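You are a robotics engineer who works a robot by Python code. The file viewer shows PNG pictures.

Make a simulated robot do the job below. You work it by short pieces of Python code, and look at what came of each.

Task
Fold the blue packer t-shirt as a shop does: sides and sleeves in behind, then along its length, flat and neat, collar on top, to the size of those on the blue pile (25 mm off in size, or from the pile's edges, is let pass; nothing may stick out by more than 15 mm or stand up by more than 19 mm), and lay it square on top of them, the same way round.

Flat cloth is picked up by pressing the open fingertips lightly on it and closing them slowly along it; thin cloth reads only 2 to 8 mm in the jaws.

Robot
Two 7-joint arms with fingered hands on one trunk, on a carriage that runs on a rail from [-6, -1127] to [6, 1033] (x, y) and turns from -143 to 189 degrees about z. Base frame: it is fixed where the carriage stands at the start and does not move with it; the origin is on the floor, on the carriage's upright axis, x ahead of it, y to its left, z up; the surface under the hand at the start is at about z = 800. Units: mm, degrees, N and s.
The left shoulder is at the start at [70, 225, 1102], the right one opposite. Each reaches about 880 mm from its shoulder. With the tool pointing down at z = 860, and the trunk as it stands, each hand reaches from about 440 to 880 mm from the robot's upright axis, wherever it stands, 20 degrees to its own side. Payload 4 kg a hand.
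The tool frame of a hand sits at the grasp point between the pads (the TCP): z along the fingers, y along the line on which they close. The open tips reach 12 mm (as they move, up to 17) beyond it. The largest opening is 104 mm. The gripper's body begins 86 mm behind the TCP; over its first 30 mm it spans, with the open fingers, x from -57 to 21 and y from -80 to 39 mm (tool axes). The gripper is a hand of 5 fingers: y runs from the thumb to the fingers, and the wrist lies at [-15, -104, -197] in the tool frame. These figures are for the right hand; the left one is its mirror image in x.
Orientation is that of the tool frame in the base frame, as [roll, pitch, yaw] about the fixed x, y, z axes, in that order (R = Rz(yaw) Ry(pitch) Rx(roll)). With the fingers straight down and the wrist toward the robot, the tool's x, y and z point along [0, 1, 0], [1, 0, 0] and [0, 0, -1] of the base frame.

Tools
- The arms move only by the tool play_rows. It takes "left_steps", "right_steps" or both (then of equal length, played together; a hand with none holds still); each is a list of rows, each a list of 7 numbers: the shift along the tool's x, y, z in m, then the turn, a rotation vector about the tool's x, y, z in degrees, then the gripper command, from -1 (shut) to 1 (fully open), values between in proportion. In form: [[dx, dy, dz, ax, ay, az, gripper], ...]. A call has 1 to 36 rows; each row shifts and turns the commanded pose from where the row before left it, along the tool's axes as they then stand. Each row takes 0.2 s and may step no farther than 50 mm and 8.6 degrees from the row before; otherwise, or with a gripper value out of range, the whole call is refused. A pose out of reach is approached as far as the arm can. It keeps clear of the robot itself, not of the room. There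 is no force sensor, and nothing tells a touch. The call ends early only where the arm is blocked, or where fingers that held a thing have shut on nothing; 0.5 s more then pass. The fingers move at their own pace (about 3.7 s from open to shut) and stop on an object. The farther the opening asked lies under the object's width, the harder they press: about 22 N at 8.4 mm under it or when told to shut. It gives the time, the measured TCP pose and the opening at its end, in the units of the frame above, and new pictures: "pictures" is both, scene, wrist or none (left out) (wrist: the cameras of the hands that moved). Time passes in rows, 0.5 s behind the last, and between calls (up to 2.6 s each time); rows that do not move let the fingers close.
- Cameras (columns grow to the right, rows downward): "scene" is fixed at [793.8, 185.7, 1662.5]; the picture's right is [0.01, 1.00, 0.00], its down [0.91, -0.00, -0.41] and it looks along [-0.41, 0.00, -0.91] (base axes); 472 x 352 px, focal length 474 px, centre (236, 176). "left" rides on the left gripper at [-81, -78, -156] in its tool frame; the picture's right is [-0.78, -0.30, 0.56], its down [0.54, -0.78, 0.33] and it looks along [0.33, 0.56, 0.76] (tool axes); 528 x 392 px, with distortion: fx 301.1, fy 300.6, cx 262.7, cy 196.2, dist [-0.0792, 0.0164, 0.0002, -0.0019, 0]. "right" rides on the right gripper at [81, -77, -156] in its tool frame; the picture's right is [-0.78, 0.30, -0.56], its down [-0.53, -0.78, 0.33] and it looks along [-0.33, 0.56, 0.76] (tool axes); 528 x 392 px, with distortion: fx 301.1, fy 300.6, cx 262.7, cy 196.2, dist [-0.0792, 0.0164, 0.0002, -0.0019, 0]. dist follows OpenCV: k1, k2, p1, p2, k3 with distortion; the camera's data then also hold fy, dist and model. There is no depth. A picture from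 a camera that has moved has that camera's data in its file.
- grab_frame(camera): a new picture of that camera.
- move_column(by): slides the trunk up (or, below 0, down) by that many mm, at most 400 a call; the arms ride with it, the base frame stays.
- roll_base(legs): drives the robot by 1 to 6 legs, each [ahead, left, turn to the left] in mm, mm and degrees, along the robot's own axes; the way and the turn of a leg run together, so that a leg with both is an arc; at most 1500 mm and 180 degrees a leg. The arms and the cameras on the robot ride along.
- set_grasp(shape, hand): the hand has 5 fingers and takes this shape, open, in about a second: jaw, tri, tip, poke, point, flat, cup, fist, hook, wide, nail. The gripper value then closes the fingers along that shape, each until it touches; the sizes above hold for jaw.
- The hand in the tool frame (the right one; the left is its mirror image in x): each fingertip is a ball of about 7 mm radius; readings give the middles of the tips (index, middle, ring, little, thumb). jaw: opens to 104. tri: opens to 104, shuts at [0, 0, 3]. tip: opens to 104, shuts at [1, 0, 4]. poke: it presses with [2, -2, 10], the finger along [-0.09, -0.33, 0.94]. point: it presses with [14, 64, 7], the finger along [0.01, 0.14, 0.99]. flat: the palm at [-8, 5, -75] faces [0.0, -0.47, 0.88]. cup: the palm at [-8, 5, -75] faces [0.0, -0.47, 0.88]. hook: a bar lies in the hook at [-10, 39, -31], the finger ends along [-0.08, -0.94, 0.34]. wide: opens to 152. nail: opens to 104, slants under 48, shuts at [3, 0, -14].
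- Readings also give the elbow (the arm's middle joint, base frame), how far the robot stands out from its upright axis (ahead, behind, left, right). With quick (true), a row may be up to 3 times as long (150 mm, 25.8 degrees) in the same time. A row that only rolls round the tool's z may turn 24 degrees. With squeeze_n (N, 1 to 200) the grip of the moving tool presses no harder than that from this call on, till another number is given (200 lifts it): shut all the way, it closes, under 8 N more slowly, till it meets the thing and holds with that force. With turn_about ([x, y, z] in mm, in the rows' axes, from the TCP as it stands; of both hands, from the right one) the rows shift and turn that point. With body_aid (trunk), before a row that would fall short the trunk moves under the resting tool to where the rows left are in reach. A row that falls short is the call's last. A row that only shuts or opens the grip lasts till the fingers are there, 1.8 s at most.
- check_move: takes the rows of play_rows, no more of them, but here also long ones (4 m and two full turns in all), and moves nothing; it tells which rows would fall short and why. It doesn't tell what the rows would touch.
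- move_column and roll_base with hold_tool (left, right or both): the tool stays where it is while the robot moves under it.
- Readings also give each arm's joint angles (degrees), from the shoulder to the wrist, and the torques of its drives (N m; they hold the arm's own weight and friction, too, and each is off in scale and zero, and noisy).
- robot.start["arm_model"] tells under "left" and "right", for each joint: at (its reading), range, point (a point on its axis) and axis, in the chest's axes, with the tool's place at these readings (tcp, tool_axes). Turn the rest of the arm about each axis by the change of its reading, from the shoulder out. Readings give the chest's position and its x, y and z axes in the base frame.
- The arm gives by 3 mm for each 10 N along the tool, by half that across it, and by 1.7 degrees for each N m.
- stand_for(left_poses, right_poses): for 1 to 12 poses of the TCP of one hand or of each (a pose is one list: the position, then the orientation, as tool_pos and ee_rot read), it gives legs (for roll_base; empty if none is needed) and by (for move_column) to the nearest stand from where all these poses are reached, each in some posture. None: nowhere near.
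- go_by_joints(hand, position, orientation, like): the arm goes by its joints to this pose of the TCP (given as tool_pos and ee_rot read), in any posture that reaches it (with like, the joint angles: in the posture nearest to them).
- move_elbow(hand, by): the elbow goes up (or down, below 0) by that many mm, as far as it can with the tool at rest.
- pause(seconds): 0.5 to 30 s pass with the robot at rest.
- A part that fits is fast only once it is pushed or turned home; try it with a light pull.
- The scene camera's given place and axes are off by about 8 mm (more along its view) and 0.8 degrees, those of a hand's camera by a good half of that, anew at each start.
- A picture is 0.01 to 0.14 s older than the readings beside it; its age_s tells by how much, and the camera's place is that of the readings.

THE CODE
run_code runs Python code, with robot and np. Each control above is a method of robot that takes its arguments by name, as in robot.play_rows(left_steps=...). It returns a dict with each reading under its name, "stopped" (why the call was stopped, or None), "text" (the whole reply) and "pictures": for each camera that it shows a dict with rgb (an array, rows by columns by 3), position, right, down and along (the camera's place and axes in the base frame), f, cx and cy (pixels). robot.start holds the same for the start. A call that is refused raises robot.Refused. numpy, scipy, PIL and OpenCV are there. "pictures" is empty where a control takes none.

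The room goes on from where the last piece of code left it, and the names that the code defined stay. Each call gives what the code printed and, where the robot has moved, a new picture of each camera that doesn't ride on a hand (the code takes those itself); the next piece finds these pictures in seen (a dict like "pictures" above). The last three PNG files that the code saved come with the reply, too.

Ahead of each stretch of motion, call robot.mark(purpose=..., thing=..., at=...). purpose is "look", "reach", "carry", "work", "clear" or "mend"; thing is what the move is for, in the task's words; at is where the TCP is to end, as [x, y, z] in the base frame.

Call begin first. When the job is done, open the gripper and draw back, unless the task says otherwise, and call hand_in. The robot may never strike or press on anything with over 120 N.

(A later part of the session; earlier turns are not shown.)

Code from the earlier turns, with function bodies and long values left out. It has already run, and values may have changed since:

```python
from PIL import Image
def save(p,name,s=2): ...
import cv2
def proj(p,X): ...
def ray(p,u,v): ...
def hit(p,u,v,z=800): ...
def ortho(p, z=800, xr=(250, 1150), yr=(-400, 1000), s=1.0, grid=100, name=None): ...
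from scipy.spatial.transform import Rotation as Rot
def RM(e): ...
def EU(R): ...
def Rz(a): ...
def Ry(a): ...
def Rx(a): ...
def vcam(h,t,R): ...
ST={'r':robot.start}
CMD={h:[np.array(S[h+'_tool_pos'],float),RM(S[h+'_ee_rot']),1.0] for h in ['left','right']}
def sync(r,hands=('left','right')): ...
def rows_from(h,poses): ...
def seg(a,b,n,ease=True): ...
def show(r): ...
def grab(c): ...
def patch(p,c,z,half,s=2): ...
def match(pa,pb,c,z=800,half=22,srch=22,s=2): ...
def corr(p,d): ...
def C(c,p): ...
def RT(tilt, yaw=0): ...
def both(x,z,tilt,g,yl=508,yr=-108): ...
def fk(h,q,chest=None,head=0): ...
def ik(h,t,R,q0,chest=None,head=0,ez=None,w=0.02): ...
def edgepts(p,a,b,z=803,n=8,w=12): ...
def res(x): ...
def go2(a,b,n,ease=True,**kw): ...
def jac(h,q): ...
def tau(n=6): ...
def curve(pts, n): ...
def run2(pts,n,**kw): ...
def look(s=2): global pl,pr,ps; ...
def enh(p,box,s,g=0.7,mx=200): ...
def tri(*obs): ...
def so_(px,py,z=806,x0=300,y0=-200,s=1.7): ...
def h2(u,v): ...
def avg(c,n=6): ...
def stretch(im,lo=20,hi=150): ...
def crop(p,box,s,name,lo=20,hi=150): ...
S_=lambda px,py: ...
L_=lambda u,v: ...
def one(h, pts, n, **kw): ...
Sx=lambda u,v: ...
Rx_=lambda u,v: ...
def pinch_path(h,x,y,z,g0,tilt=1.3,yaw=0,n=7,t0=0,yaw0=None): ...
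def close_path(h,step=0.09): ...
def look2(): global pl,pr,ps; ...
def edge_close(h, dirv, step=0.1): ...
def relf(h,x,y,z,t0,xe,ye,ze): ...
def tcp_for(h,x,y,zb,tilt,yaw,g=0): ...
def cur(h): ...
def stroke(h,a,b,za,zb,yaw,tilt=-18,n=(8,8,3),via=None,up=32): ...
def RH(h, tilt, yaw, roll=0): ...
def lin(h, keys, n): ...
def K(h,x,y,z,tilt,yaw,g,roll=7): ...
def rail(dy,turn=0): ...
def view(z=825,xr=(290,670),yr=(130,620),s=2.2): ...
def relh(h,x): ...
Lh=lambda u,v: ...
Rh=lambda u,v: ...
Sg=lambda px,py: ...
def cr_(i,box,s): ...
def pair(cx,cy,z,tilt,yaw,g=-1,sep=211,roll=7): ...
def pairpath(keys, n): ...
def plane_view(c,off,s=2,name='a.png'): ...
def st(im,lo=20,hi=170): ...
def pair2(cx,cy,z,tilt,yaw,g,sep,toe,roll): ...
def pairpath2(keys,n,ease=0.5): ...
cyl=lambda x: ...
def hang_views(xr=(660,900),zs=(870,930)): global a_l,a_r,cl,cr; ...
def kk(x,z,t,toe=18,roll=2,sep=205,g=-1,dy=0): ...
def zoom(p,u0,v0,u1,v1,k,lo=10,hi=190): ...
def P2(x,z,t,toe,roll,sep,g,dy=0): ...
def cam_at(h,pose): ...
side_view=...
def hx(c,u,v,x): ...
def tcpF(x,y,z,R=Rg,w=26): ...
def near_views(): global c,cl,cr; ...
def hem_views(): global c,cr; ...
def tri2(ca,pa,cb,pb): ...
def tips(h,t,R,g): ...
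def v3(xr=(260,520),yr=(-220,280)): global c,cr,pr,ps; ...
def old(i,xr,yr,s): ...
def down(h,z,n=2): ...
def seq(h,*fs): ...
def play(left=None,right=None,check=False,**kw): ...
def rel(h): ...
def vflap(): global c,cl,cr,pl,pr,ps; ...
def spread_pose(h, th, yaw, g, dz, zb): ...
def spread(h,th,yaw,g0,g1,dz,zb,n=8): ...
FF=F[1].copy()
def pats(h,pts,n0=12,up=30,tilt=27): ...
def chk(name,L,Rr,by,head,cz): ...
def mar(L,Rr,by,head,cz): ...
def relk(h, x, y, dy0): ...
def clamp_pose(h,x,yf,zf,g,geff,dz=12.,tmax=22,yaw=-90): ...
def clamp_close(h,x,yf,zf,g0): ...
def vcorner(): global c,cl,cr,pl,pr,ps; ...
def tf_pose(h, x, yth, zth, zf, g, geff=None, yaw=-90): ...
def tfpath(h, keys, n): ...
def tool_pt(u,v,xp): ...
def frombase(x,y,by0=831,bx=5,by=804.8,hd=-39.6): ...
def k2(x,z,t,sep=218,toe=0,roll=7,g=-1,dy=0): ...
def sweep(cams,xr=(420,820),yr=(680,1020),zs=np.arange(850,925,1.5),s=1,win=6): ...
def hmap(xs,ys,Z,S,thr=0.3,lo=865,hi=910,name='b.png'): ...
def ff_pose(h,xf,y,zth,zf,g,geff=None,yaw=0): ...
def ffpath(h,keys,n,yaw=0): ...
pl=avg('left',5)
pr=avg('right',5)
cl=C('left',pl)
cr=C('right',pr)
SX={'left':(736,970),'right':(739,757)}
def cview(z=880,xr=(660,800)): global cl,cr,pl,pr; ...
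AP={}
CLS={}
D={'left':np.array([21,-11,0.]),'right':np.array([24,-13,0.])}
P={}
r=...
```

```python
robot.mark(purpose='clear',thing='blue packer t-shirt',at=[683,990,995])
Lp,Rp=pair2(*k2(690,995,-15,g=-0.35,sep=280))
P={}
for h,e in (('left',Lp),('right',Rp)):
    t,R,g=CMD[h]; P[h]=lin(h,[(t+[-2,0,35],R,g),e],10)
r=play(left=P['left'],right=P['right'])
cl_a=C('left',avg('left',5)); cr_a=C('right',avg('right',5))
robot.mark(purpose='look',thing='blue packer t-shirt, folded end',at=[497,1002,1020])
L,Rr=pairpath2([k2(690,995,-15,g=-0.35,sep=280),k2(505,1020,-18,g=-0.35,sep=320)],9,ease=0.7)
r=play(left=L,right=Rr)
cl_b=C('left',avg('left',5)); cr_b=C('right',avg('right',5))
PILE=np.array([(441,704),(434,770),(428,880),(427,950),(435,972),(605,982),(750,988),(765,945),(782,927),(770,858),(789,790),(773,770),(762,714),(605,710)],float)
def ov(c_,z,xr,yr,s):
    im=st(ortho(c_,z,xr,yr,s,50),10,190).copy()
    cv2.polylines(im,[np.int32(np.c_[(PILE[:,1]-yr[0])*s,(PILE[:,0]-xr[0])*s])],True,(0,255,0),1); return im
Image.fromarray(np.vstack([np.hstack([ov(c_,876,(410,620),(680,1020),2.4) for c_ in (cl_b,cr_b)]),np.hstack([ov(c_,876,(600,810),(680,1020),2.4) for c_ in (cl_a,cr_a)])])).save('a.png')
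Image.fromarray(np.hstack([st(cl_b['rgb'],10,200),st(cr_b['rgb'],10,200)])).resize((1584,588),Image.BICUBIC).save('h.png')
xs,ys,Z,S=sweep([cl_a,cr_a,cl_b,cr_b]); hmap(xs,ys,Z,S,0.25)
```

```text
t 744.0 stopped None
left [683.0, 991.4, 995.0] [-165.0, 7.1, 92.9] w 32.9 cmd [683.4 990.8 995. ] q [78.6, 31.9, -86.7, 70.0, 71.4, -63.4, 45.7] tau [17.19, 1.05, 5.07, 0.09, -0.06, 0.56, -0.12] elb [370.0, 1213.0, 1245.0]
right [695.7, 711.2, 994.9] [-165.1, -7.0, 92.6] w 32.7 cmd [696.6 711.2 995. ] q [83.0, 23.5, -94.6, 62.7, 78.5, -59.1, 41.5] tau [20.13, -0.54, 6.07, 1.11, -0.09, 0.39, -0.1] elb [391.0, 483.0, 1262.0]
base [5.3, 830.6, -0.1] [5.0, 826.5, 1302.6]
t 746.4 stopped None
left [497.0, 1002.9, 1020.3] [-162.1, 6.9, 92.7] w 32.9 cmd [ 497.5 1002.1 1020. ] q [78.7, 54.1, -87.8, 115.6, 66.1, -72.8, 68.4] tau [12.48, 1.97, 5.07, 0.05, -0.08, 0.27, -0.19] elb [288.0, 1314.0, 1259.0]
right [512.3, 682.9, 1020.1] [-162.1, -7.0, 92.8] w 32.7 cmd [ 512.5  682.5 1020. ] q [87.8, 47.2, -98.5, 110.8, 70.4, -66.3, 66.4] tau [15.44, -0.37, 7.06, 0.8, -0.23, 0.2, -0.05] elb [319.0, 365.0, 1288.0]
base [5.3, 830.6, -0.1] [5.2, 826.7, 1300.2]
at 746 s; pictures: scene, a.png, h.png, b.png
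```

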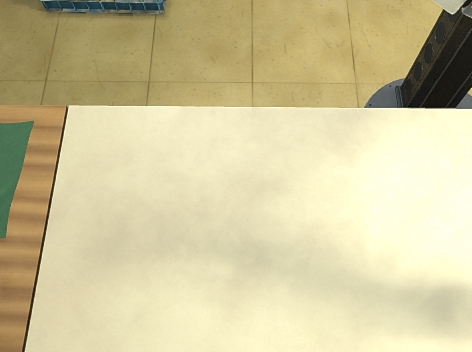

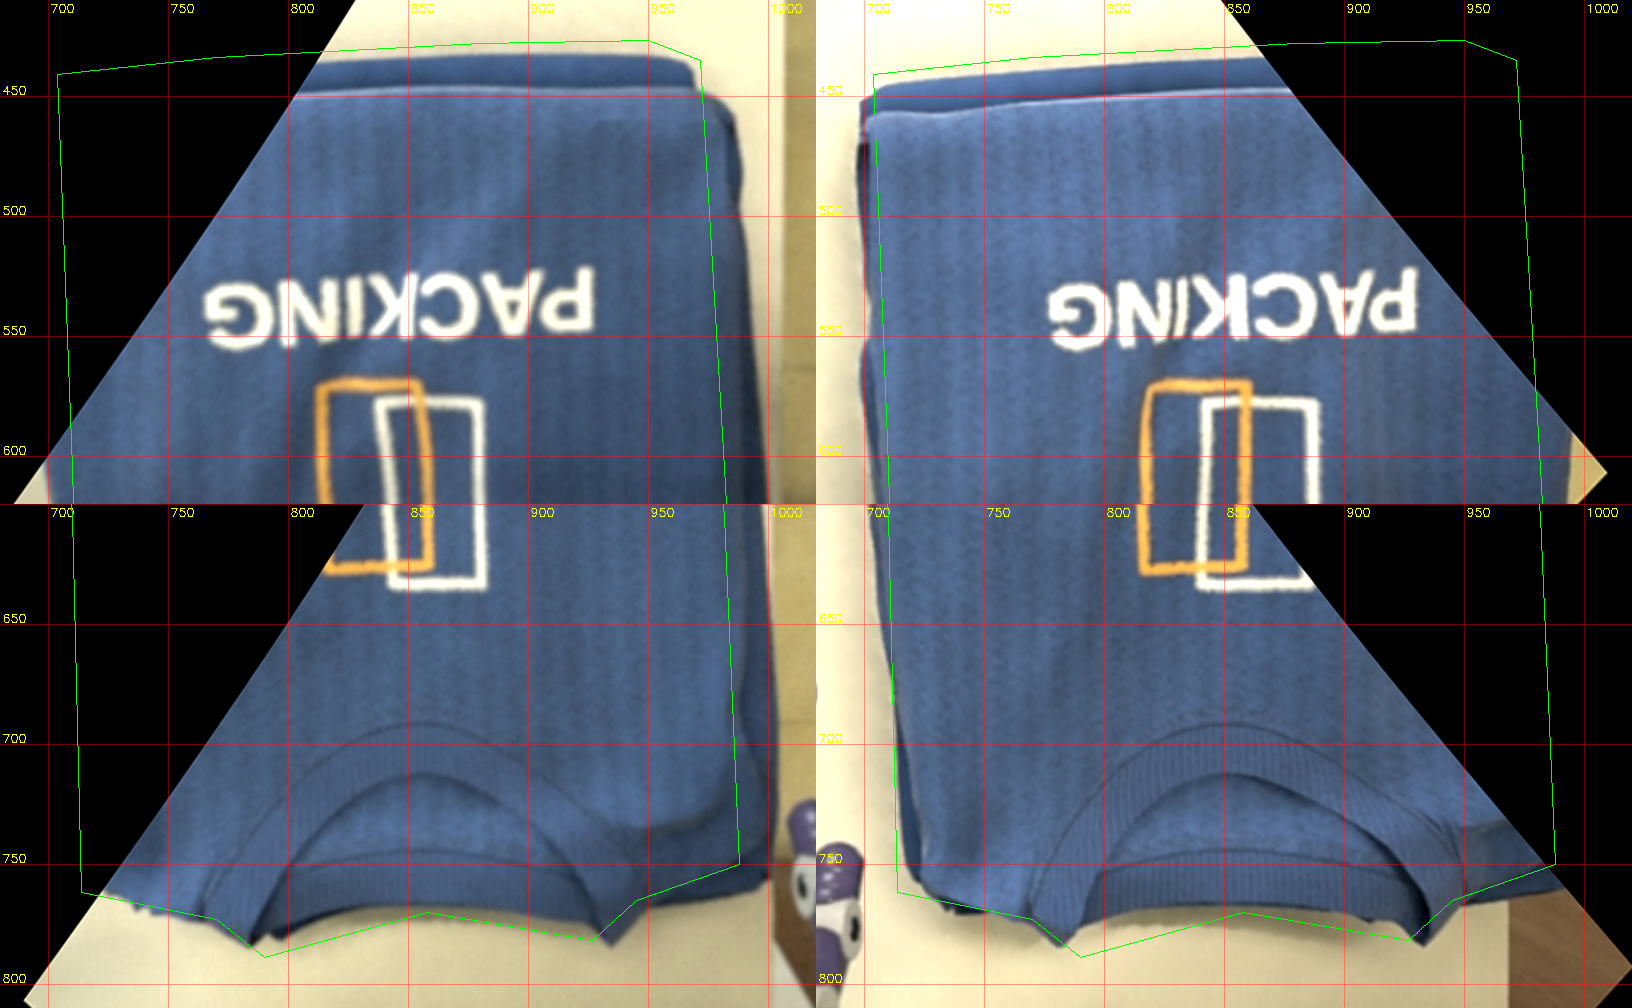

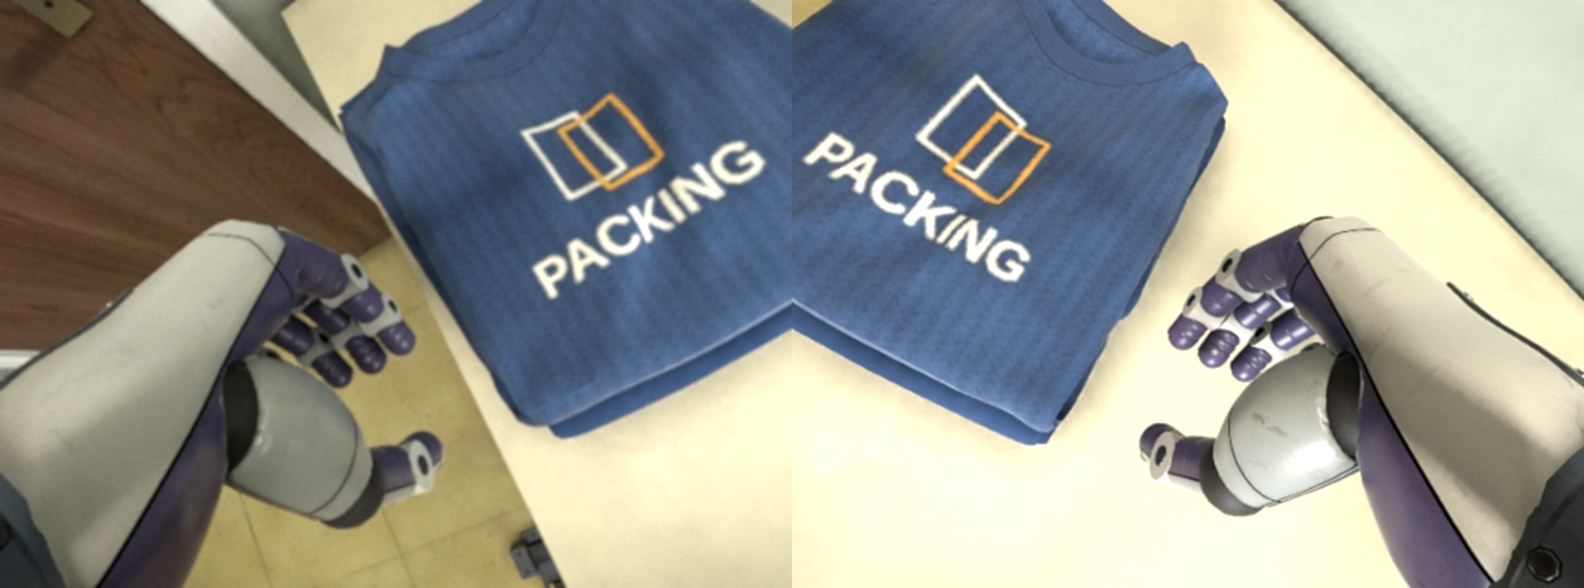

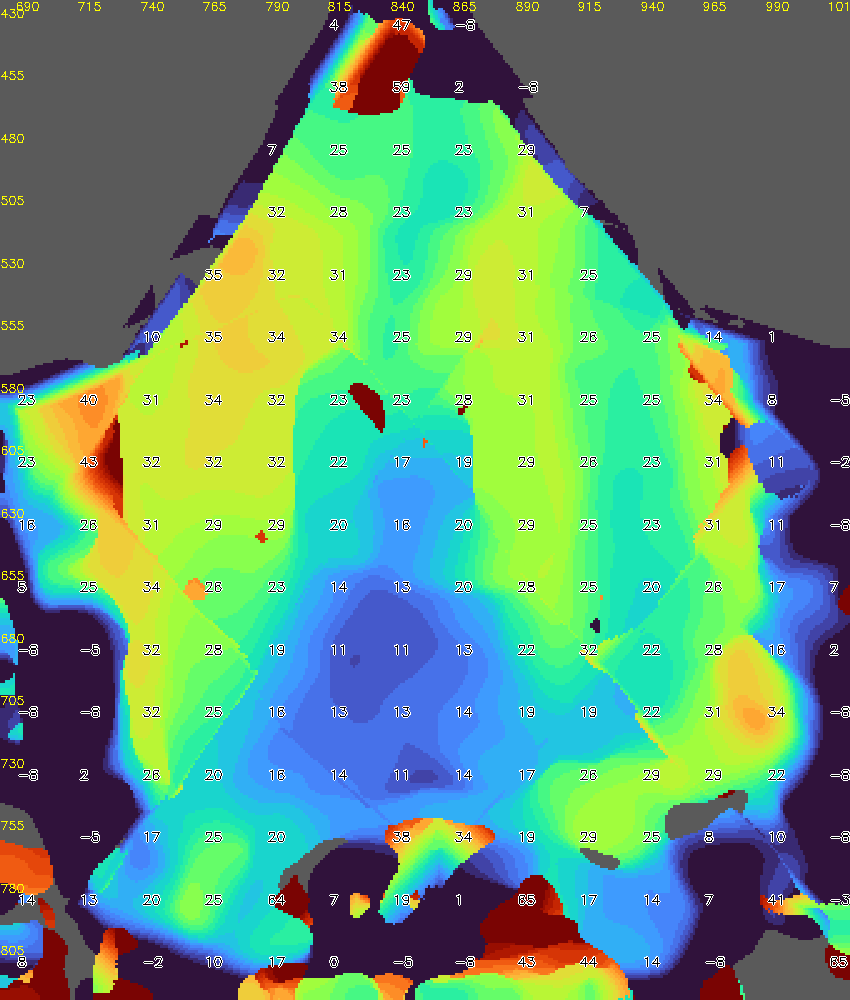

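```python
robot.mark(purpose='reach',thing='blue packer t-shirt, sides',at=[620,1062,1000])
L=lin('left',[K('left',625,cyl(625)+218,1000,-8,0,-0.35)],8); Rr=lin('right',[K('right',625,cyl(625)-212,1000,-8,0,-0.35)],8)
r=play(left=L,right=Rr,check=True); print(r['text'][:30])
r=play(left=L,right=Rr)
cl_t=C('left',avg('left',5)); cr_t=C('right',avg('right',5)); print(np.round(cl_t['position']),np.round(cr_t['position']))
L=lin('left',[K('left',635,cyl(640)+270,960,10,-25,-0.35),K('left',640,cyl(640)+290,885,26,-50,-0.35)],12)
Rr=lin('right',[K('right',635,cyl(640)-270,960,10,25,-0.35),K('right',640,cyl(640)-290,885,26,50,-0.35)],12)
r=play(left=L,right=Rr,check=True); print(r['text'][:30])
if r['text'].startswith('every'):
    r=play(left=L,right=Rr)
    cl_s=C('left',avg('left',6)); cr_s=C('right',avg('right',6)); print(np.round(cl_s['position']),np.round(cr_s['position']))
    Image.fromarray(np.hstack([ov(cl_t,868,(430,810),(880,1040),3),ov(cr_t,868,(430,810),(660,820),3)])).save('a.png')
    Image.fromarray(np.vstack([side_view(cl_s,1,145),side_view(cr_s,-1,140)])).save('b.png')
    Image.fromarray(np.hstack([st(cl_s['rgb'],10,200),st(cr_s['rgb'],10,200)])).resize((1584,588),Image.BICUBIC).save('h.png')
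```

```text
every row is in reach
left fingertips at the last pose, as now bent (base frame): [[648.0, 1060.0, 994.0], [648.0, 1077.0, 992.0], [649.0, 1094.0, 993.0], [652.0, 1110.0, 1003.0], [601.0, 1068.0, 1001.0]]
right fingertips at the last pose, as now bent (base frame): [[648.0, 643.0, 993.0], [648.0, 626.0, 991.0], [649.0, 609.0, 992.0], [652.0, 593.0, 1003.0], [600.0, 636.0, 1000.0]]
every row is in reach
left fin
t 748.3 stopped None
left [625.4, 1066.9, 999.5] [-171.9, 7.1, 90.2] w 32.9 cmd [ 625.  1065.9 1000. ] q [76.1, 51.3, -86.5, 92.3, 64.4, -57.6, 49.4] tau [14.01, 3.03, 5.47, 0.38, -0.17, 0.6, -0.1] elb [299.0, 1303.0, 1248.0]
right [624.5, 636.4, 999.9] [-171.7, -6.8, 90.1] w 32.7 cmd [ 625.   635.9 1000. ] q [84.8, 44.7, -98.8, 92.7, 64.9, -55.1, 58.7] tau [16.91, 0.25, 7.07, 1.06, -0.34, 0.44, -0.14] elb [328.1, 375.0, 1276.0]
base [5.3, 830.6, -0.1] [5.3, 826.7, 1302.0]
[ 574. 1006. 1173.] [ 573.  696. 1175.]
every row is in reach
left fingertips at the last pose, as now bent (base frame): [[651.0, 1118.0, 893.0], [664.0, 1129.0, 891.0], [677.0, 1140.0, 892.0], [686.0, 1155.0, 902.0], [626.0, 1154.0, 872.0]]
right fingertips at the last pose, as now bent (base frame): [[651.0, 580.0, 893.0], [663.0, 569.0, 891.0], [676.0, 558.0, 892.0], [686.0, 544.0, 902.0], [625.0, 544.0, 872.0]]
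every row is in reach
left fin
t 751.2 stopped None
left [639.4, 1138.5, 884.6] [153.9, 6.9, 40.0] w 32.9 cmd [ 640.  1138.6  885. ] q [41.2, 46.7, -52.9, 54.6, 136.3, -47.9, -84.9] tau [12.91, 12.15, 3.93, 1.69, 0.66, 0.05, -0.08] elb [247.0, 1287.0, 1127.0]
right [639.6, 558.6, 885.0] [153.9, -6.8, 140.0] w 32.7 cmd [640.  558.6 885. ] q [43.0, 46.2, -59.1, 60.8, 136.9, -40.5, -81.7] tau [14.28, 6.79, 5.75, 3.46, 0.62, -0.09, 0.01] elb [250.0, 367.0, 1129.0]
base [5.3, 830.6, -0.1] [5.2, 826.7, 1303.0]
[ 500. 1198. 1001.] [ 501.  498. 1002.]
at 751 s; pictures: scene, a.png, b.png, h.png
```

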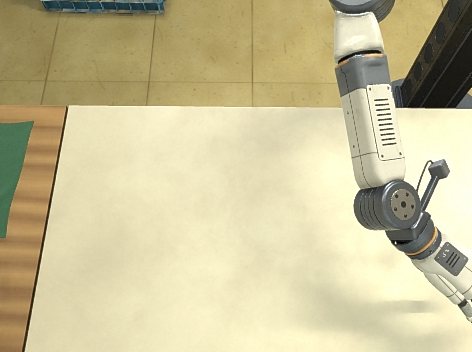

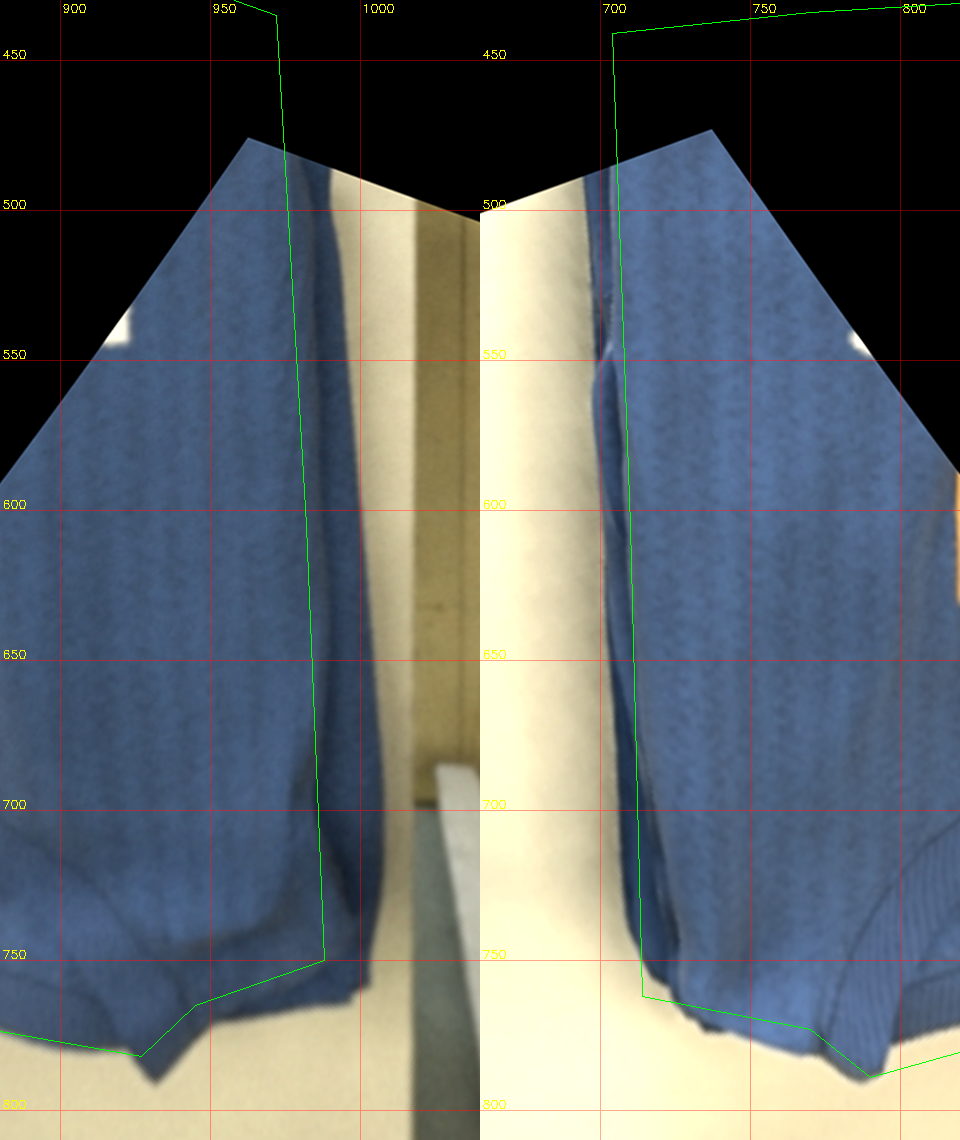

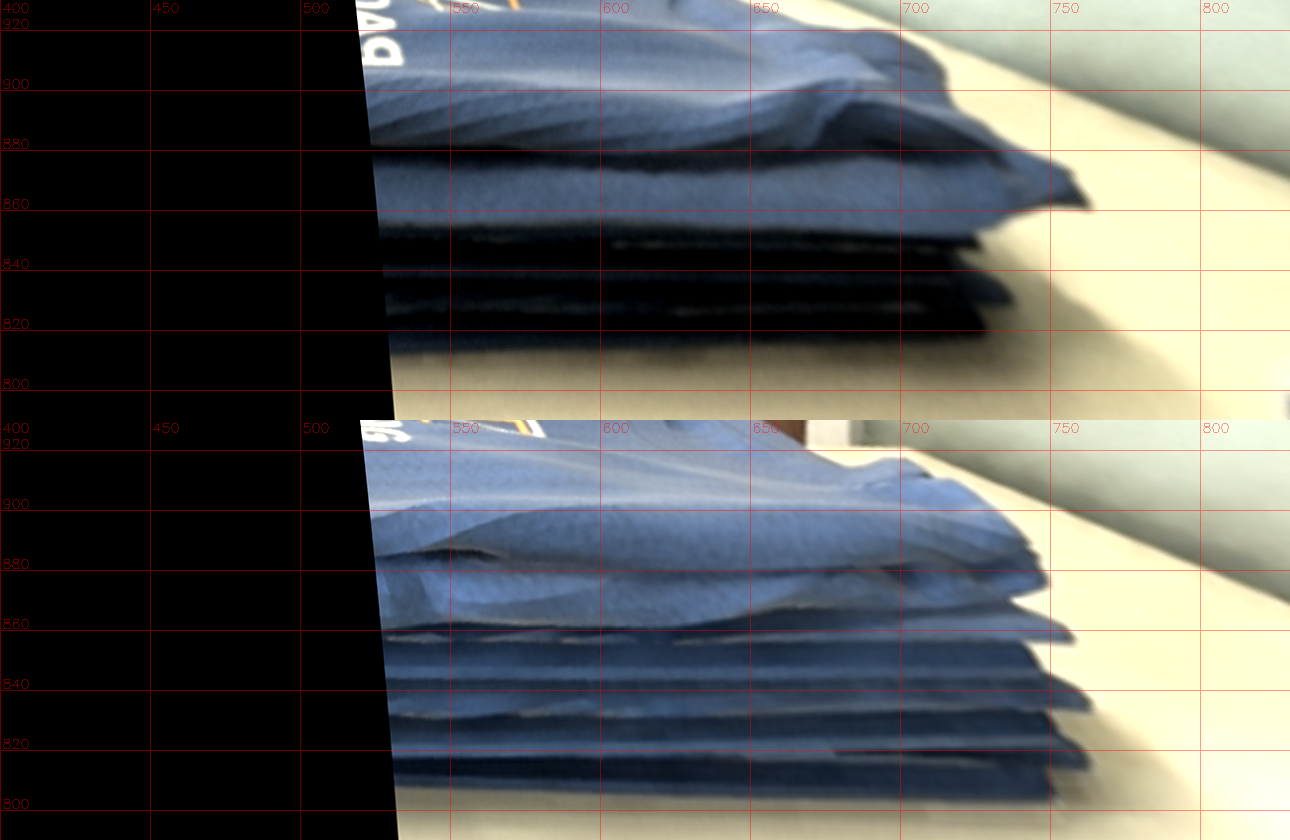

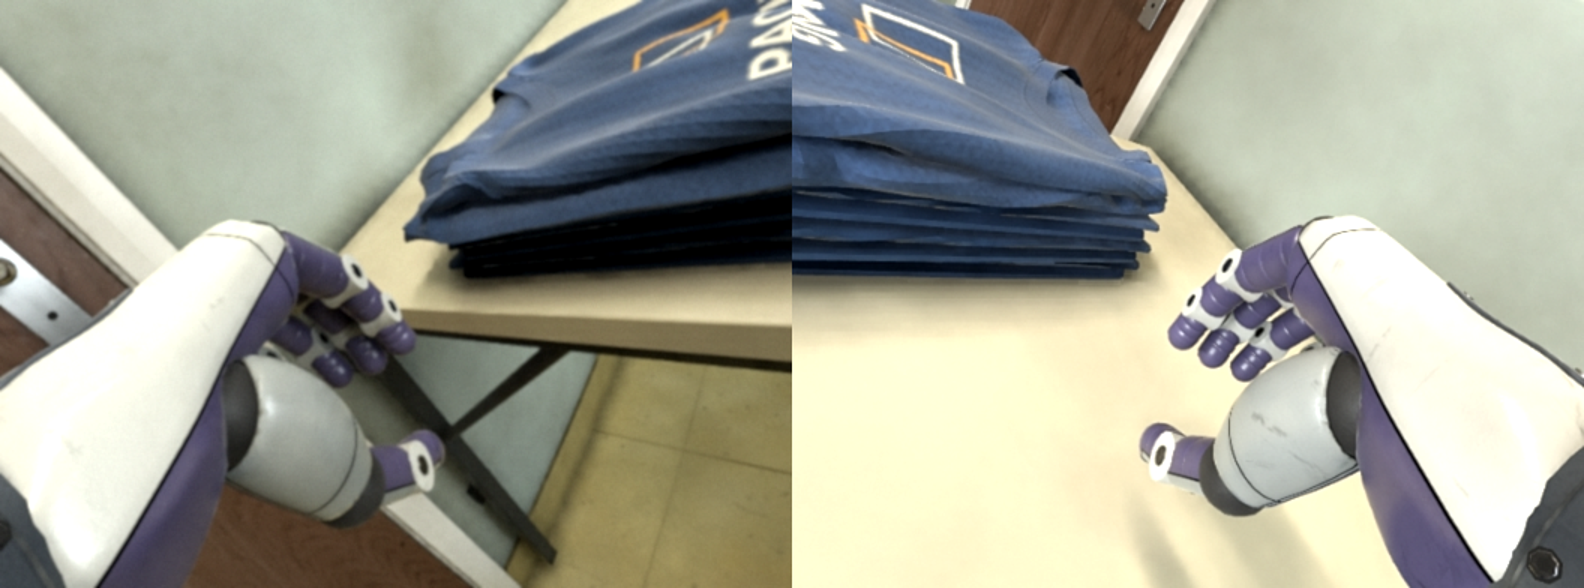

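```python
def fence(h,xt,lat,zm,pitch=10,lean=0,hd=2.7):
    # flat hand on edge; the palm plane passes through (xt, cyl+lat); middle fingertip at xt, height zm
    s=1 if h=='left' else -1
    a=np.radians(hd); fw=np.array([np.cos(a),np.sin(a),0]); lt=np.array([-np.sin(a),np.cos(a),0]); up=np.array([0,0,1.])
    n=-s*lt*np.cos(np.radians(lean))+up*np.sin(np.radians(lean)); u=np.cross(n,fw)*s; u*=np.sign(u[2])
    f=fw*np.cos(np.radians(pitch))-u*np.sin(np.radians(pitch))
    nt=np.array([0,-np.sin(np.radians(27)),np.cos(np.radians(27))]); ft=np.array([0,nt[2],-nt[1]])
    R=np.c_[np.cross(f,n),f,n]@np.c_[[1,0,0],ft,nt].T
    tip=np.array([s*11,107,-17.])
    p=np.array([xt,cyl(xt),zm])+lt*s*(lat+7)
    return (p-R@tip,R,1.0)
for pitch in (5,15,25):
  for xt in (630,735):
    Lp=fence('left',xt,138,862,pitch); Rp=fence('right',xt,139,885,pitch)
    o=[]
    for h,P_ in (('left',Lp),('right',Rp)):
        q,e,el,m=ik(h,P_[0],P_[1],np.array(ST['r'][h+'_joint angles']),chest=[5,827,1302],head=0)
        w=P_[0]+P_[1]@np.array([15 if h=='left' else -15,-104,-197])
        o.append((h,np.round(q).tolist(),round(e,1),int(m),'wrist',np.round(w).tolist(),'elb',np.round(el).tolist()))
    print(pitch,xt); print(o[0]); print(o[1])
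```

```text
5 630
('left', [-9.0, 6.0, -8.0, 88.0, 119.0, -17.0, -24.0], np.float64(0.0), 29, 'wrist', [351.0, 1045.0, 882.0], 'elb', [44.0, 1087.0, 965.0])
('right', [-5.0, 10.0, -15.0, 90.0, 111.0, -14.0, -11.0], np.float64(0.0), 33, 'wrist', [371.0, 625.0, 905.0], 'elb', [66.0, 546.0, 966.0])
5 735
('left', [9.0, 6.0, -9.0, 69.0, 122.0, -19.0, -25.0], np.float64(0.0), 28, 'wrist', [456.0, 1050.0, 882.0], 'elb', [150.0, 1082.0, 971.0])
('right', [13.0, 8.0, -17.0, 70.0, 119.0, -16.0, -18.0], np.float64(0.0), 30, 'wrist', [476.0, 630.0, 905.0], 'elb', [171.0, 561.0, 978.0])
15 630
('left', [8.0, 37.0, -47.0, 97.0, 120.0, 18.0, 13.0], np.float64(0.0), 44, 'wrist', [359.0, 1045.0, 928.0], 'elb', [126.0, 1244.0, 1025.0])
('right', [22.0, 41.0, -63.0, 98.0, 125.0, 22.0, 17.0], np.float64(0.0), 39, 'wrist', [379.0, 625.0, 951.0], 'elb', [183.0, 394.0, 1055.0])
15 735
('left', [28.0, 33.0, -59.0, 78.0, 113.0, 15.0, 31.0], np.float64(0.0), 51, 'wrist', [464.0, 1050.0, 928.0], 'elb', [221.0, 1224.0, 1047.0])
('right', [39.0, 33.0, -73.0, 78.0, 118.0, 17.0, 35.0], np.float64(0.0), 46, 'wrist', [484.0, 630.0, 951.0], 'elb', [265.0, 432.0, 1077.0])
25 630
('left', [30.0, 47.0, -74.0, 102.0, 145.0, 30.0, 12.0], np.float64(0.0), 18, 'wrist', [374.0, 1046.0, 972.0], 'elb', [202.0, 1289.0, 1093.0])
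('right', [52.0, 46.0, -98.0, 103.0, 145.0, 34.0, 25.0], np.float64(0.0), 19, 'wrist', [394.0, 626.0, 995.0], 'elb', [272.0, 371.0, 1147.0])
25 735
('left', [50.0, 40.0, -88.0, 83.0, 144.0, 22.0, 28.0], np.float64(0.0), 19, 'wrist', [479.0, 1051.0, 972.0], 'elb', [284.0, 1255.0, 1125.0])
('right', [63.0, 36.0, -105.0, 82.0, 143.0, 24.0, 40.0], np.float64(0.0), 21, 'wrist', [499.0, 631.0, 995.0], 'elb', [330.0, 420.0, 1169.0])
at 751 s; pictures: none, as the robot has not moved
```

```python
robot.mark(purpose='reach',thing='blue packer t-shirt, sides',at=[600,1070,900])
for h in ('left','right'):
    r=robot.set_grasp(shape='flat',hand=h); show(r); sync(r); print(r[h+'_fingertips'])
print(FF)
TF={h:np.array(r[h+'_fingertips']) for h in ('left','right')}
for h,z in (('left',862),('right',885)):
    t,R,g=fence(h,735,138,z,12); Wd=t+TF[h]@R.T; print(h,np.round(t)); print(np.round(np.c_[Wd,Wd[:,1]-cyl(Wd[:,0])]))
look2()
```

```text
t 752.1 stopped None
left [639.3, 1138.5, 884.8] [154.0, 6.9, 40.1] w 95.9 cmd [ 640.  1138.6  885. ] q [41.2, 46.8, -53.0, 54.8, 136.2, -47.8, -84.7] tau [13.27, 11.48, 4.13, 1.42, 0.76, -0.07, -0.13] elb [247.0, 1288.0, 1127.0]
right [639.7, 558.6, 884.8] [154.0, -6.8, 140.0] w 32.7 cmd [640.  558.6 885. ] q [43.1, 46.2, -59.2, 60.8, 136.8, -40.4, -81.6] tau [14.69, 7.33, 5.38, 3.75, 0.75, -0.01, 0.03] elb [250.0, 367.0, 1129.0]
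base [5.3, 830.6, -0.1] [5.1, 826.7, 1302.9]
[[-10.9, 93.7, -22.2], [11.0, 99.5, -12.4], [32.0, 95.3, -20.4], [53.7, 71.5, -32.0], [-45.8, 53.9, -45.7]]
t 753.0 stopped None
left [639.2, 1138.7, 884.7] [154.0, 6.9, 40.1] w 0.0 cmd [ 639.3 1138.5  884.8] q [41.2, 46.8, -53.0, 54.7, 136.2, -47.8, -84.7] tau [13.09, 11.15, 4.15, 1.51, 0.76, -0.03, -0.13] elb [247.0, 1288.0, 1127.0]
right [639.6, 558.6, 884.9] [154.0, -6.8, 140.0] w 0.0 cmd [639.7 558.6 884.8] q [43.1, 46.2, -59.2, 60.9, 136.8, -40.4, -81.6] tau [14.87, 7.24, 5.59, 3.36, 0.71, -0.03, -0.01] elb [250.0, 367.0, 1129.0]
base [5.3, 830.6, -0.1] [5.0, 826.8, 1302.9]
[[10.5, 93.5, -20.5], [-10.4, 99.6, -12.6], [-32.0, 95.2, -21.2], [-53.7, 69.6, -30.3], [46.3, 53.6, -47.0]]
[-10.7 106.9 -18.8]
left [648. 930. 891.]
[[ 720.  999.  886.  147.]
 [ 727.  999.  862.  146.]
 [ 712.  999.  844.  147.]
 [ 683.  998.  828.  147.]
 [ 682. 1000.  923.  149.]]
right [656. 768. 914.]
[[ 733.  711.  909. -142.]
 [ 737.  715.  887. -138.]
 [ 725.  709.  867. -144.]
 [ 694.  711.  851. -140.]
 [ 694.  704.  954. -148.]]
at 753 s; pictures: scene, h.png, s.png
```

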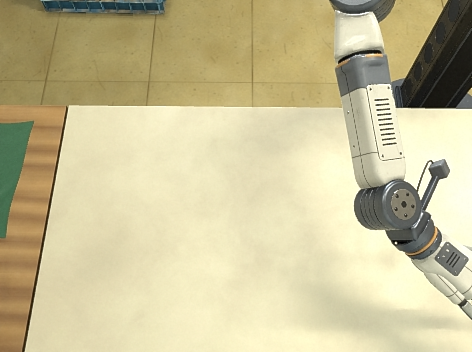

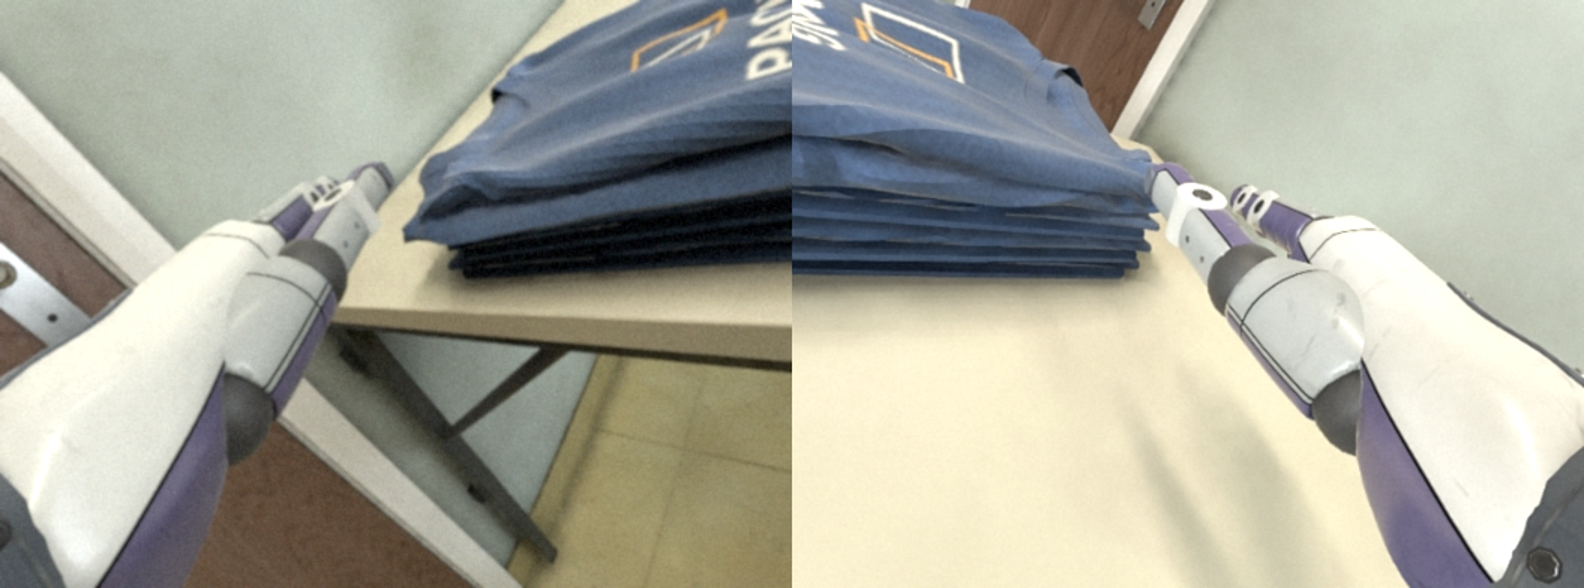

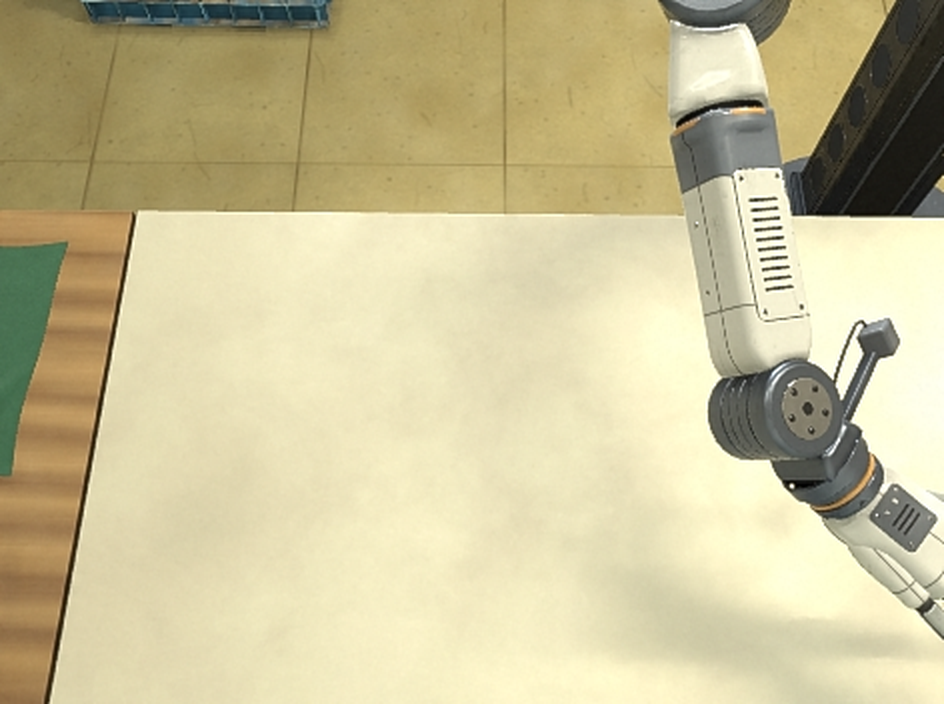

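```python
TF={h:np.array([[10.7,101,-27],[-10.7,106.9,-18.8],[-32,102,-27],[-53.7,75,-35],[46,54,-46]])*[(1 if h=='right' else -1),1,1] for h in ('left','right')}
def fence(h,xt,lat,zm,pitch=10,lean=0,hd=2.7,tl=31):
    s=1 if h=='left' else -1
    a=np.radians(hd); fw=np.array([np.cos(a),np.sin(a),0]); lt=np.array([-np.sin(a),np.cos(a),0]); up=np.array([0,0,1.])
    n=-s*lt*np.cos(np.radians(lean))+up*np.sin(np.radians(lean)); u=np.cross(n,fw); u*=np.sign(u[2])
    f=fw*np.cos(np.radians(pitch))-u*np.sin(np.radians(pitch))
    nt=np.array([0,-np.sin(np.radians(tl)),np.cos(np.radians(tl))]); ft=np.array([0,nt[2],-nt[1]])
    R=np.c_[np.cross(f,n),f,n]@np.c_[[1,0,0],ft,nt].T
    p=np.array([xt,cyl(xt),zm])+lt*s*(lat+7)
    return (p-R@TF[h][1],R,1.0)
def linp(h,keys,n,off):
    old=list(CMD[h]); CMD[h]=[old[0]+old[1]@off,old[1],old[2]]
    try: rows=lin(h,[(k[0]+k[1]@off,k[1],k[2]) for k in keys],n)
    finally: CMD[h]=old
    return [(t-R@off,R,g) for t,R,g in rows]
for h in CMD: CMD[h][2]=1.0
for tl in (27,31):
    t,R,g=fence('left',640,180,864,tl=tl); pm=t+R@np.array([8,5,-75]); print(tl,'palm lat',round(pm[1]-cyl(pm[0]),1),np.round(pm))
P={'left':linp('left',[fence('left',645,180,862)],20,TF['left'][1]),'right':linp('right',[fence('right',645,172,892)],20,TF['right'][1])}
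for h in P:
    for t,R,g in P[h][::3]+[P[h][-1]]:
        Wd=t+np.vstack([TF[h],[[0,-52,-90],[15 if h=='left' else -15,-104,-197]]])@R.T
        print(h,[(int(w[0]),int(w[1]-cyl(w[0])),int(w[2])) for w in Wd[[1,3,4,5,6]]])
r=play(left=P['left'],right=P['right'],check=True); print(r['text'][:500])
```

```text
27 palm lat 191.0 [ 517. 1034.  887.]
31 palm lat 182.9 [ 517. 1026.  887.]
left [(707, 230, 944), (715, 284, 937), (626, 241, 953), (583, 358, 937), (540, 448, 1006)]
left [(698, 224, 933), (699, 278, 917), (617, 228, 949), (560, 336, 919), (511, 432, 976)]
left [(686, 217, 919), (676, 265, 892), (608, 213, 945), (531, 303, 901), (474, 402, 943)]
left [(672, 209, 904), (651, 247, 868), (600, 199, 941), (505, 263, 890), (435, 360, 916)]
left [(659, 201, 888), (628, 225, 848), (595, 189, 938), (485, 223, 888), (402, 313, 902)]
left [(647, 193, 874), (609, 204, 835), (591, 185, 933), (474, 191, 893), (379, 269, 899)]
left [(638, 188, 864), (596, 188, 827), (588, 183, 929), (469, 170, 900), (367, 238, 903)]
left [(636, 187, 862), (593, 184, 825), (587, 183, 928), (468, 166, 902), (365, 231, 905)]
right [(708, -236, 945), (716, -291, 938), (627, -239, 954), (584, -353, 938), (541, -439, 1007)]
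right [(701, -228, 938), (702, -282, 922), (620, -226, 954), (564, -329, 925), (517, -421, 983)]
right [(692, -219, 929), (683, -267, 903), (614, -209, 955), (539, -295, 913), (485, -390, 957)]
right [(681, -208, 919), (661, -246, 884), (609, -195, 957), (516, -255, 908), (451, -348, 936)]
right [(671, -197, 909), (641, -221, 869), (606, -184, 959), (498, -215, 911), (421, -302, 927)]
right [(662, -188, 900), (624, -198, 860), (605, -178, 959), (488, -183, 920), (400, -260, 927)]
right [(655, -180, 893), (613, -180, 856), (604, -175, 958), (484, -162, 930), (388, -230, 933)]
right [(653, -179, 892), (610, -176, 855), (604, -175, 958), (484, -158, 932), (386, -223, 935)]
every row is in reach
left fingertips at the last pose, as now bent (base frame): [[629.0, 1034.0, 887.0], [636.0, 1036.0, 863.0], [622.0, 1034.0, 844.0], [593.0, 1032.0, 826.0], [589.0, 1032.0, 922.0]]
right fingertips at the last pose, as now bent (base frame): [[645.0, 676.0, 916.0], [651.0, 680.0, 893.0], [638.0, 674.0, 873.0], [609.0, 678.0, 856.0], [604.0, 671.0, 959.0]]
every row is in reach
left fingertips at the last pose, as now bent (base frame): [[629.0, 1034.0, 887.0], [636.0, 1036.0, 863.0], [622.0, 1034.0, 844.0], [593.0, 1032.0, 826.0], [589.0, 1032.0, 922.0]]
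right fingertips at the last pose, as now bent (base frame): [[645.0, 676.0, 916.0], [651.0, 680.0, 893.0], [638.0, 674.0, 873.0], [609.0, 678.0, 856.0], [604.0, 671.0, 959.0]]
at 753 s; pictures: scene
```

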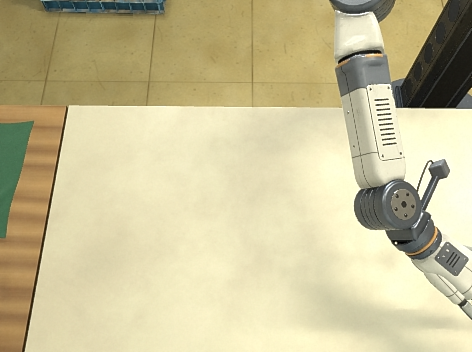

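```python
P={'left':linp('left',[fence('left',645,180,863,tl=30)],18,TF['left'][1]),'right':linp('right',[fence('right',645,172,892,tl=30)],18,TF['right'][1])}
r=play(left=P['left'],right=P['right'])
def fview():
    global pl,pr,cl,cr
    pl=avg('left',4); pr=avg('right',4); cl=C('left',pl); cr=C('right',pr)
    Image.fromarray(np.hstack([st(pl['rgb'],10,200),st(pr['rgb'],10,200)])).resize((1584,588),Image.BICUBIC).save('h.png')
    print(np.round(cl['position']),np.round(cr['position']))
fview()
```

```text
t 757.1 stopped None
left [559.8, 963.0, 888.4] [-119.0, 80.2, -176.4] w 0.0 cmd [559.5 962.2 888. ] q [-4.7, 20.9, -19.1, 90.9, 140.5, -2.5, -28.5] tau [6.04, 5.33, 1.8, 4.15, 0.04, -0.68, -0.34] elb [69.0, 1167.0, 982.0]
right [569.8, 736.5, 917.1] [-119.1, -79.8, 1.9] w 0.0 cmd [570.2 736.  917. ] q [3.4, 26.3, -31.5, 93.4, 144.6, 4.0, -25.7] tau [8.98, 4.12, 2.27, 7.59, -0.28, -0.69, -0.21] elb [109.0, 460.0, 994.0]
base [5.3, 830.7, -0.1] [5.1, 826.7, 1302.4]
[ 430. 1055.  994.] [ 447.  632. 1020.]
at 757 s; pictures: scene, h.png
```

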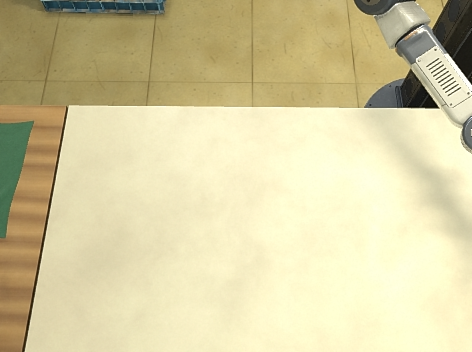

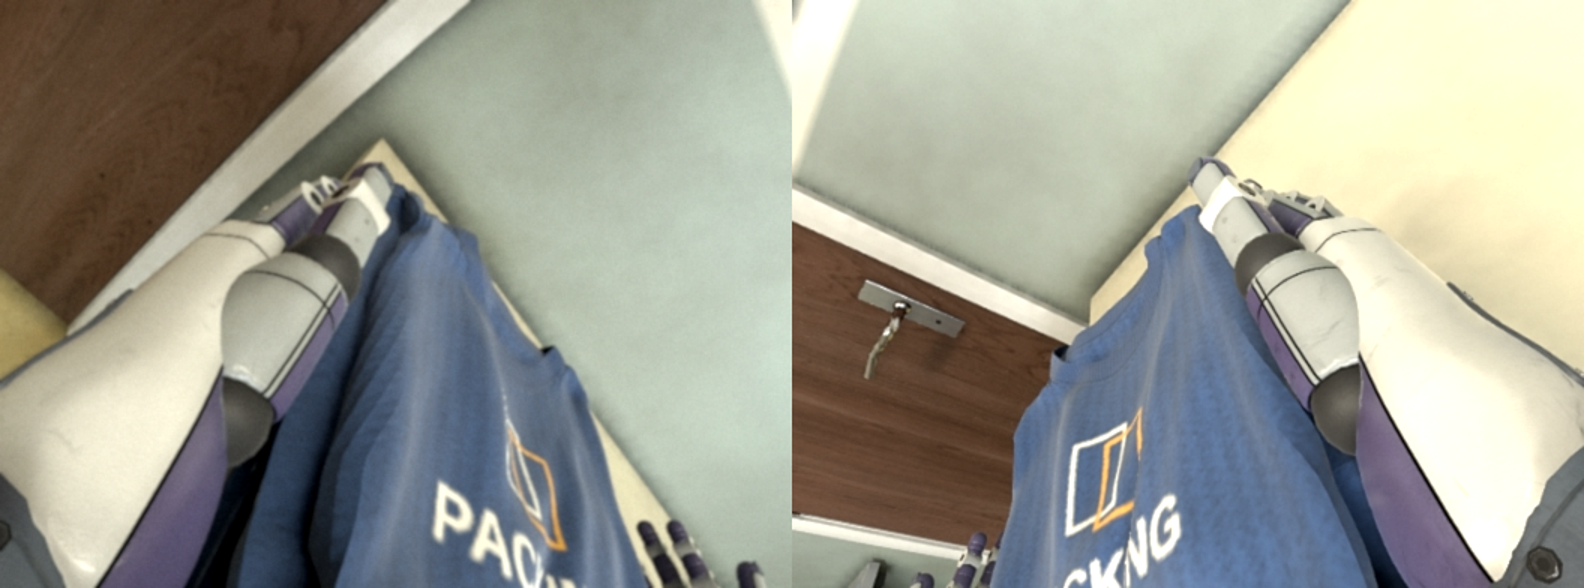

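```python
robot.mark(purpose='work',thing='blue packer t-shirt, sides',at=[562,919,894])
P={'left':linp('left',[fence('left',645,158,863,tl=30),fence('left',645,136,870,tl=30)],12,TF['left'][1]),
   'right':linp('right',[fence('right',645,152,892,tl=30),fence('right',645,139,893,tl=30)],12,TF['right'][1])}
r=play(left=P['left'],right=P['right'])
fview()
for h in ('left','right'):
    t=np.array(r[h+'_tool_pos']); R=Rot.from_euler('xyz',r[h+'_ee_rot'],degrees=True).as_matrix(); Wd=t+np.array(r[h+'_fingertips'])@R.T
    print(h,[(int(w[0]),int(w[1]-cyl(w[0])),int(w[2])) for w in Wd])
```

```text
t 760.0 stopped None
left [562.1, 918.8, 895.6] [-119.7, 80.2, -177.2] w 0.0 cmd [561.6 918.3 895. ] q [-3.2, 17.5, -22.9, 92.1, 138.0, 2.4, -28.8] tau [6.65, 3.04, 1.11, 4.76, -0.06, -0.66, -0.27] elb [76.0, 1146.0, 975.0]
right [568.7, 769.3, 918.3] [-120.6, -79.9, 3.4] w 0.0 cmd [568.6 768.9 918. ] q [4.4, 23.0, -33.9, 93.4, 142.6, 7.2, -26.2] tau [8.57, 2.01, 1.84, 8.1, -0.22, -0.69, -0.07] elb [115.0, 479.0, 987.0]
base [5.3, 830.6, -0.1] [5.1, 826.6, 1302.4]
[ 432. 1010. 1001.] [ 446.  666. 1022.]
left [(631, 143, 894), (638, 142, 870), (625, 143, 851), (596, 142, 834), (590, 142, 930)]
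right [(643, -141, 916), (651, -146, 893), (638, -145, 872), (609, -146, 855), (603, -144, 954)]
at 760 s; pictures: scene, h.png
```

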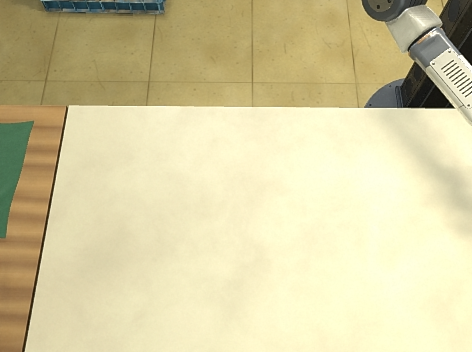

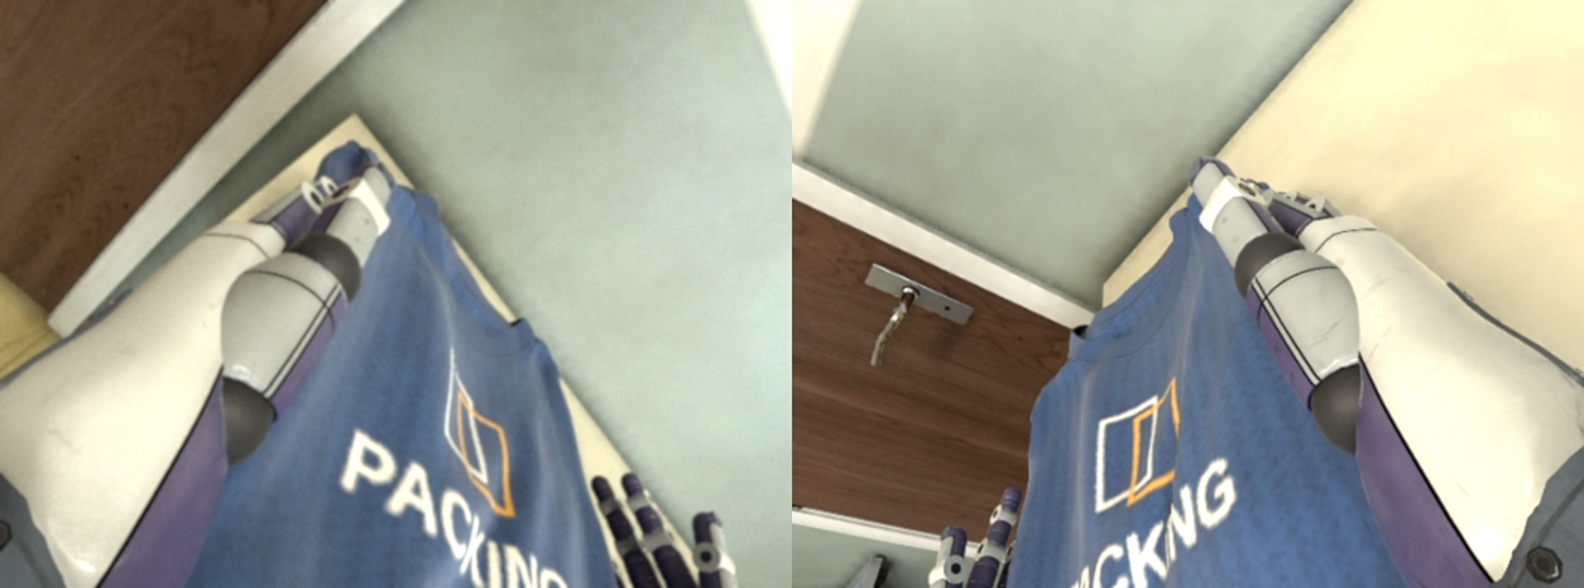

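```python
robot.mark(purpose='reach',thing='blue packer t-shirt, sides',at=[660,975,888])
P={'left':linp('left',[fence('left',650,175,869,tl=30),fence('left',750,190,864,tl=30)],10,TF['left'][1]),
   'right':linp('right',[fence('right',650,165,893,tl=30),fence('right',750,180,892,tl=30)],10,TF['right'][1])}
r=play(left=P['left'],right=P['right'])
fview()
Image.fromarray(np.hstack([ov(cl,860,(560,810),(860,1040),3),ov(cr,868,(560,810),(660,840),3)])).save('a.png')
```

```text
t 762.6 stopped None
left [664.6, 977.1, 889.7] [-119.7, 80.2, -177.4] w 0.0 cmd [664.  977.2 889. ] q [13.4, 19.2, -22.5, 71.1, 137.8, -7.4, -21.9] tau [9.99, 5.71, 1.92, 4.34, 0.08, -0.38, -0.23] elb [170.0, 1156.0, 992.0]
right [675.2, 733.6, 917.8] [-119.9, -79.8, 2.8] w 0.0 cmd [675.6 732.9 917. ] q [21.1, 21.7, -36.0, 72.5, 143.5, -2.1, -19.9] tau [12.9, 2.86, 2.81, 7.63, -0.05, -0.43, -0.11] elb [204.0, 486.0, 1009.0]
base [5.3, 830.6, -0.1] [5.0, 826.7, 1302.4]
[ 535. 1069.  995.] [ 553.  629. 1021.]
at 763 s; pictures: scene, h.png, a.png
```

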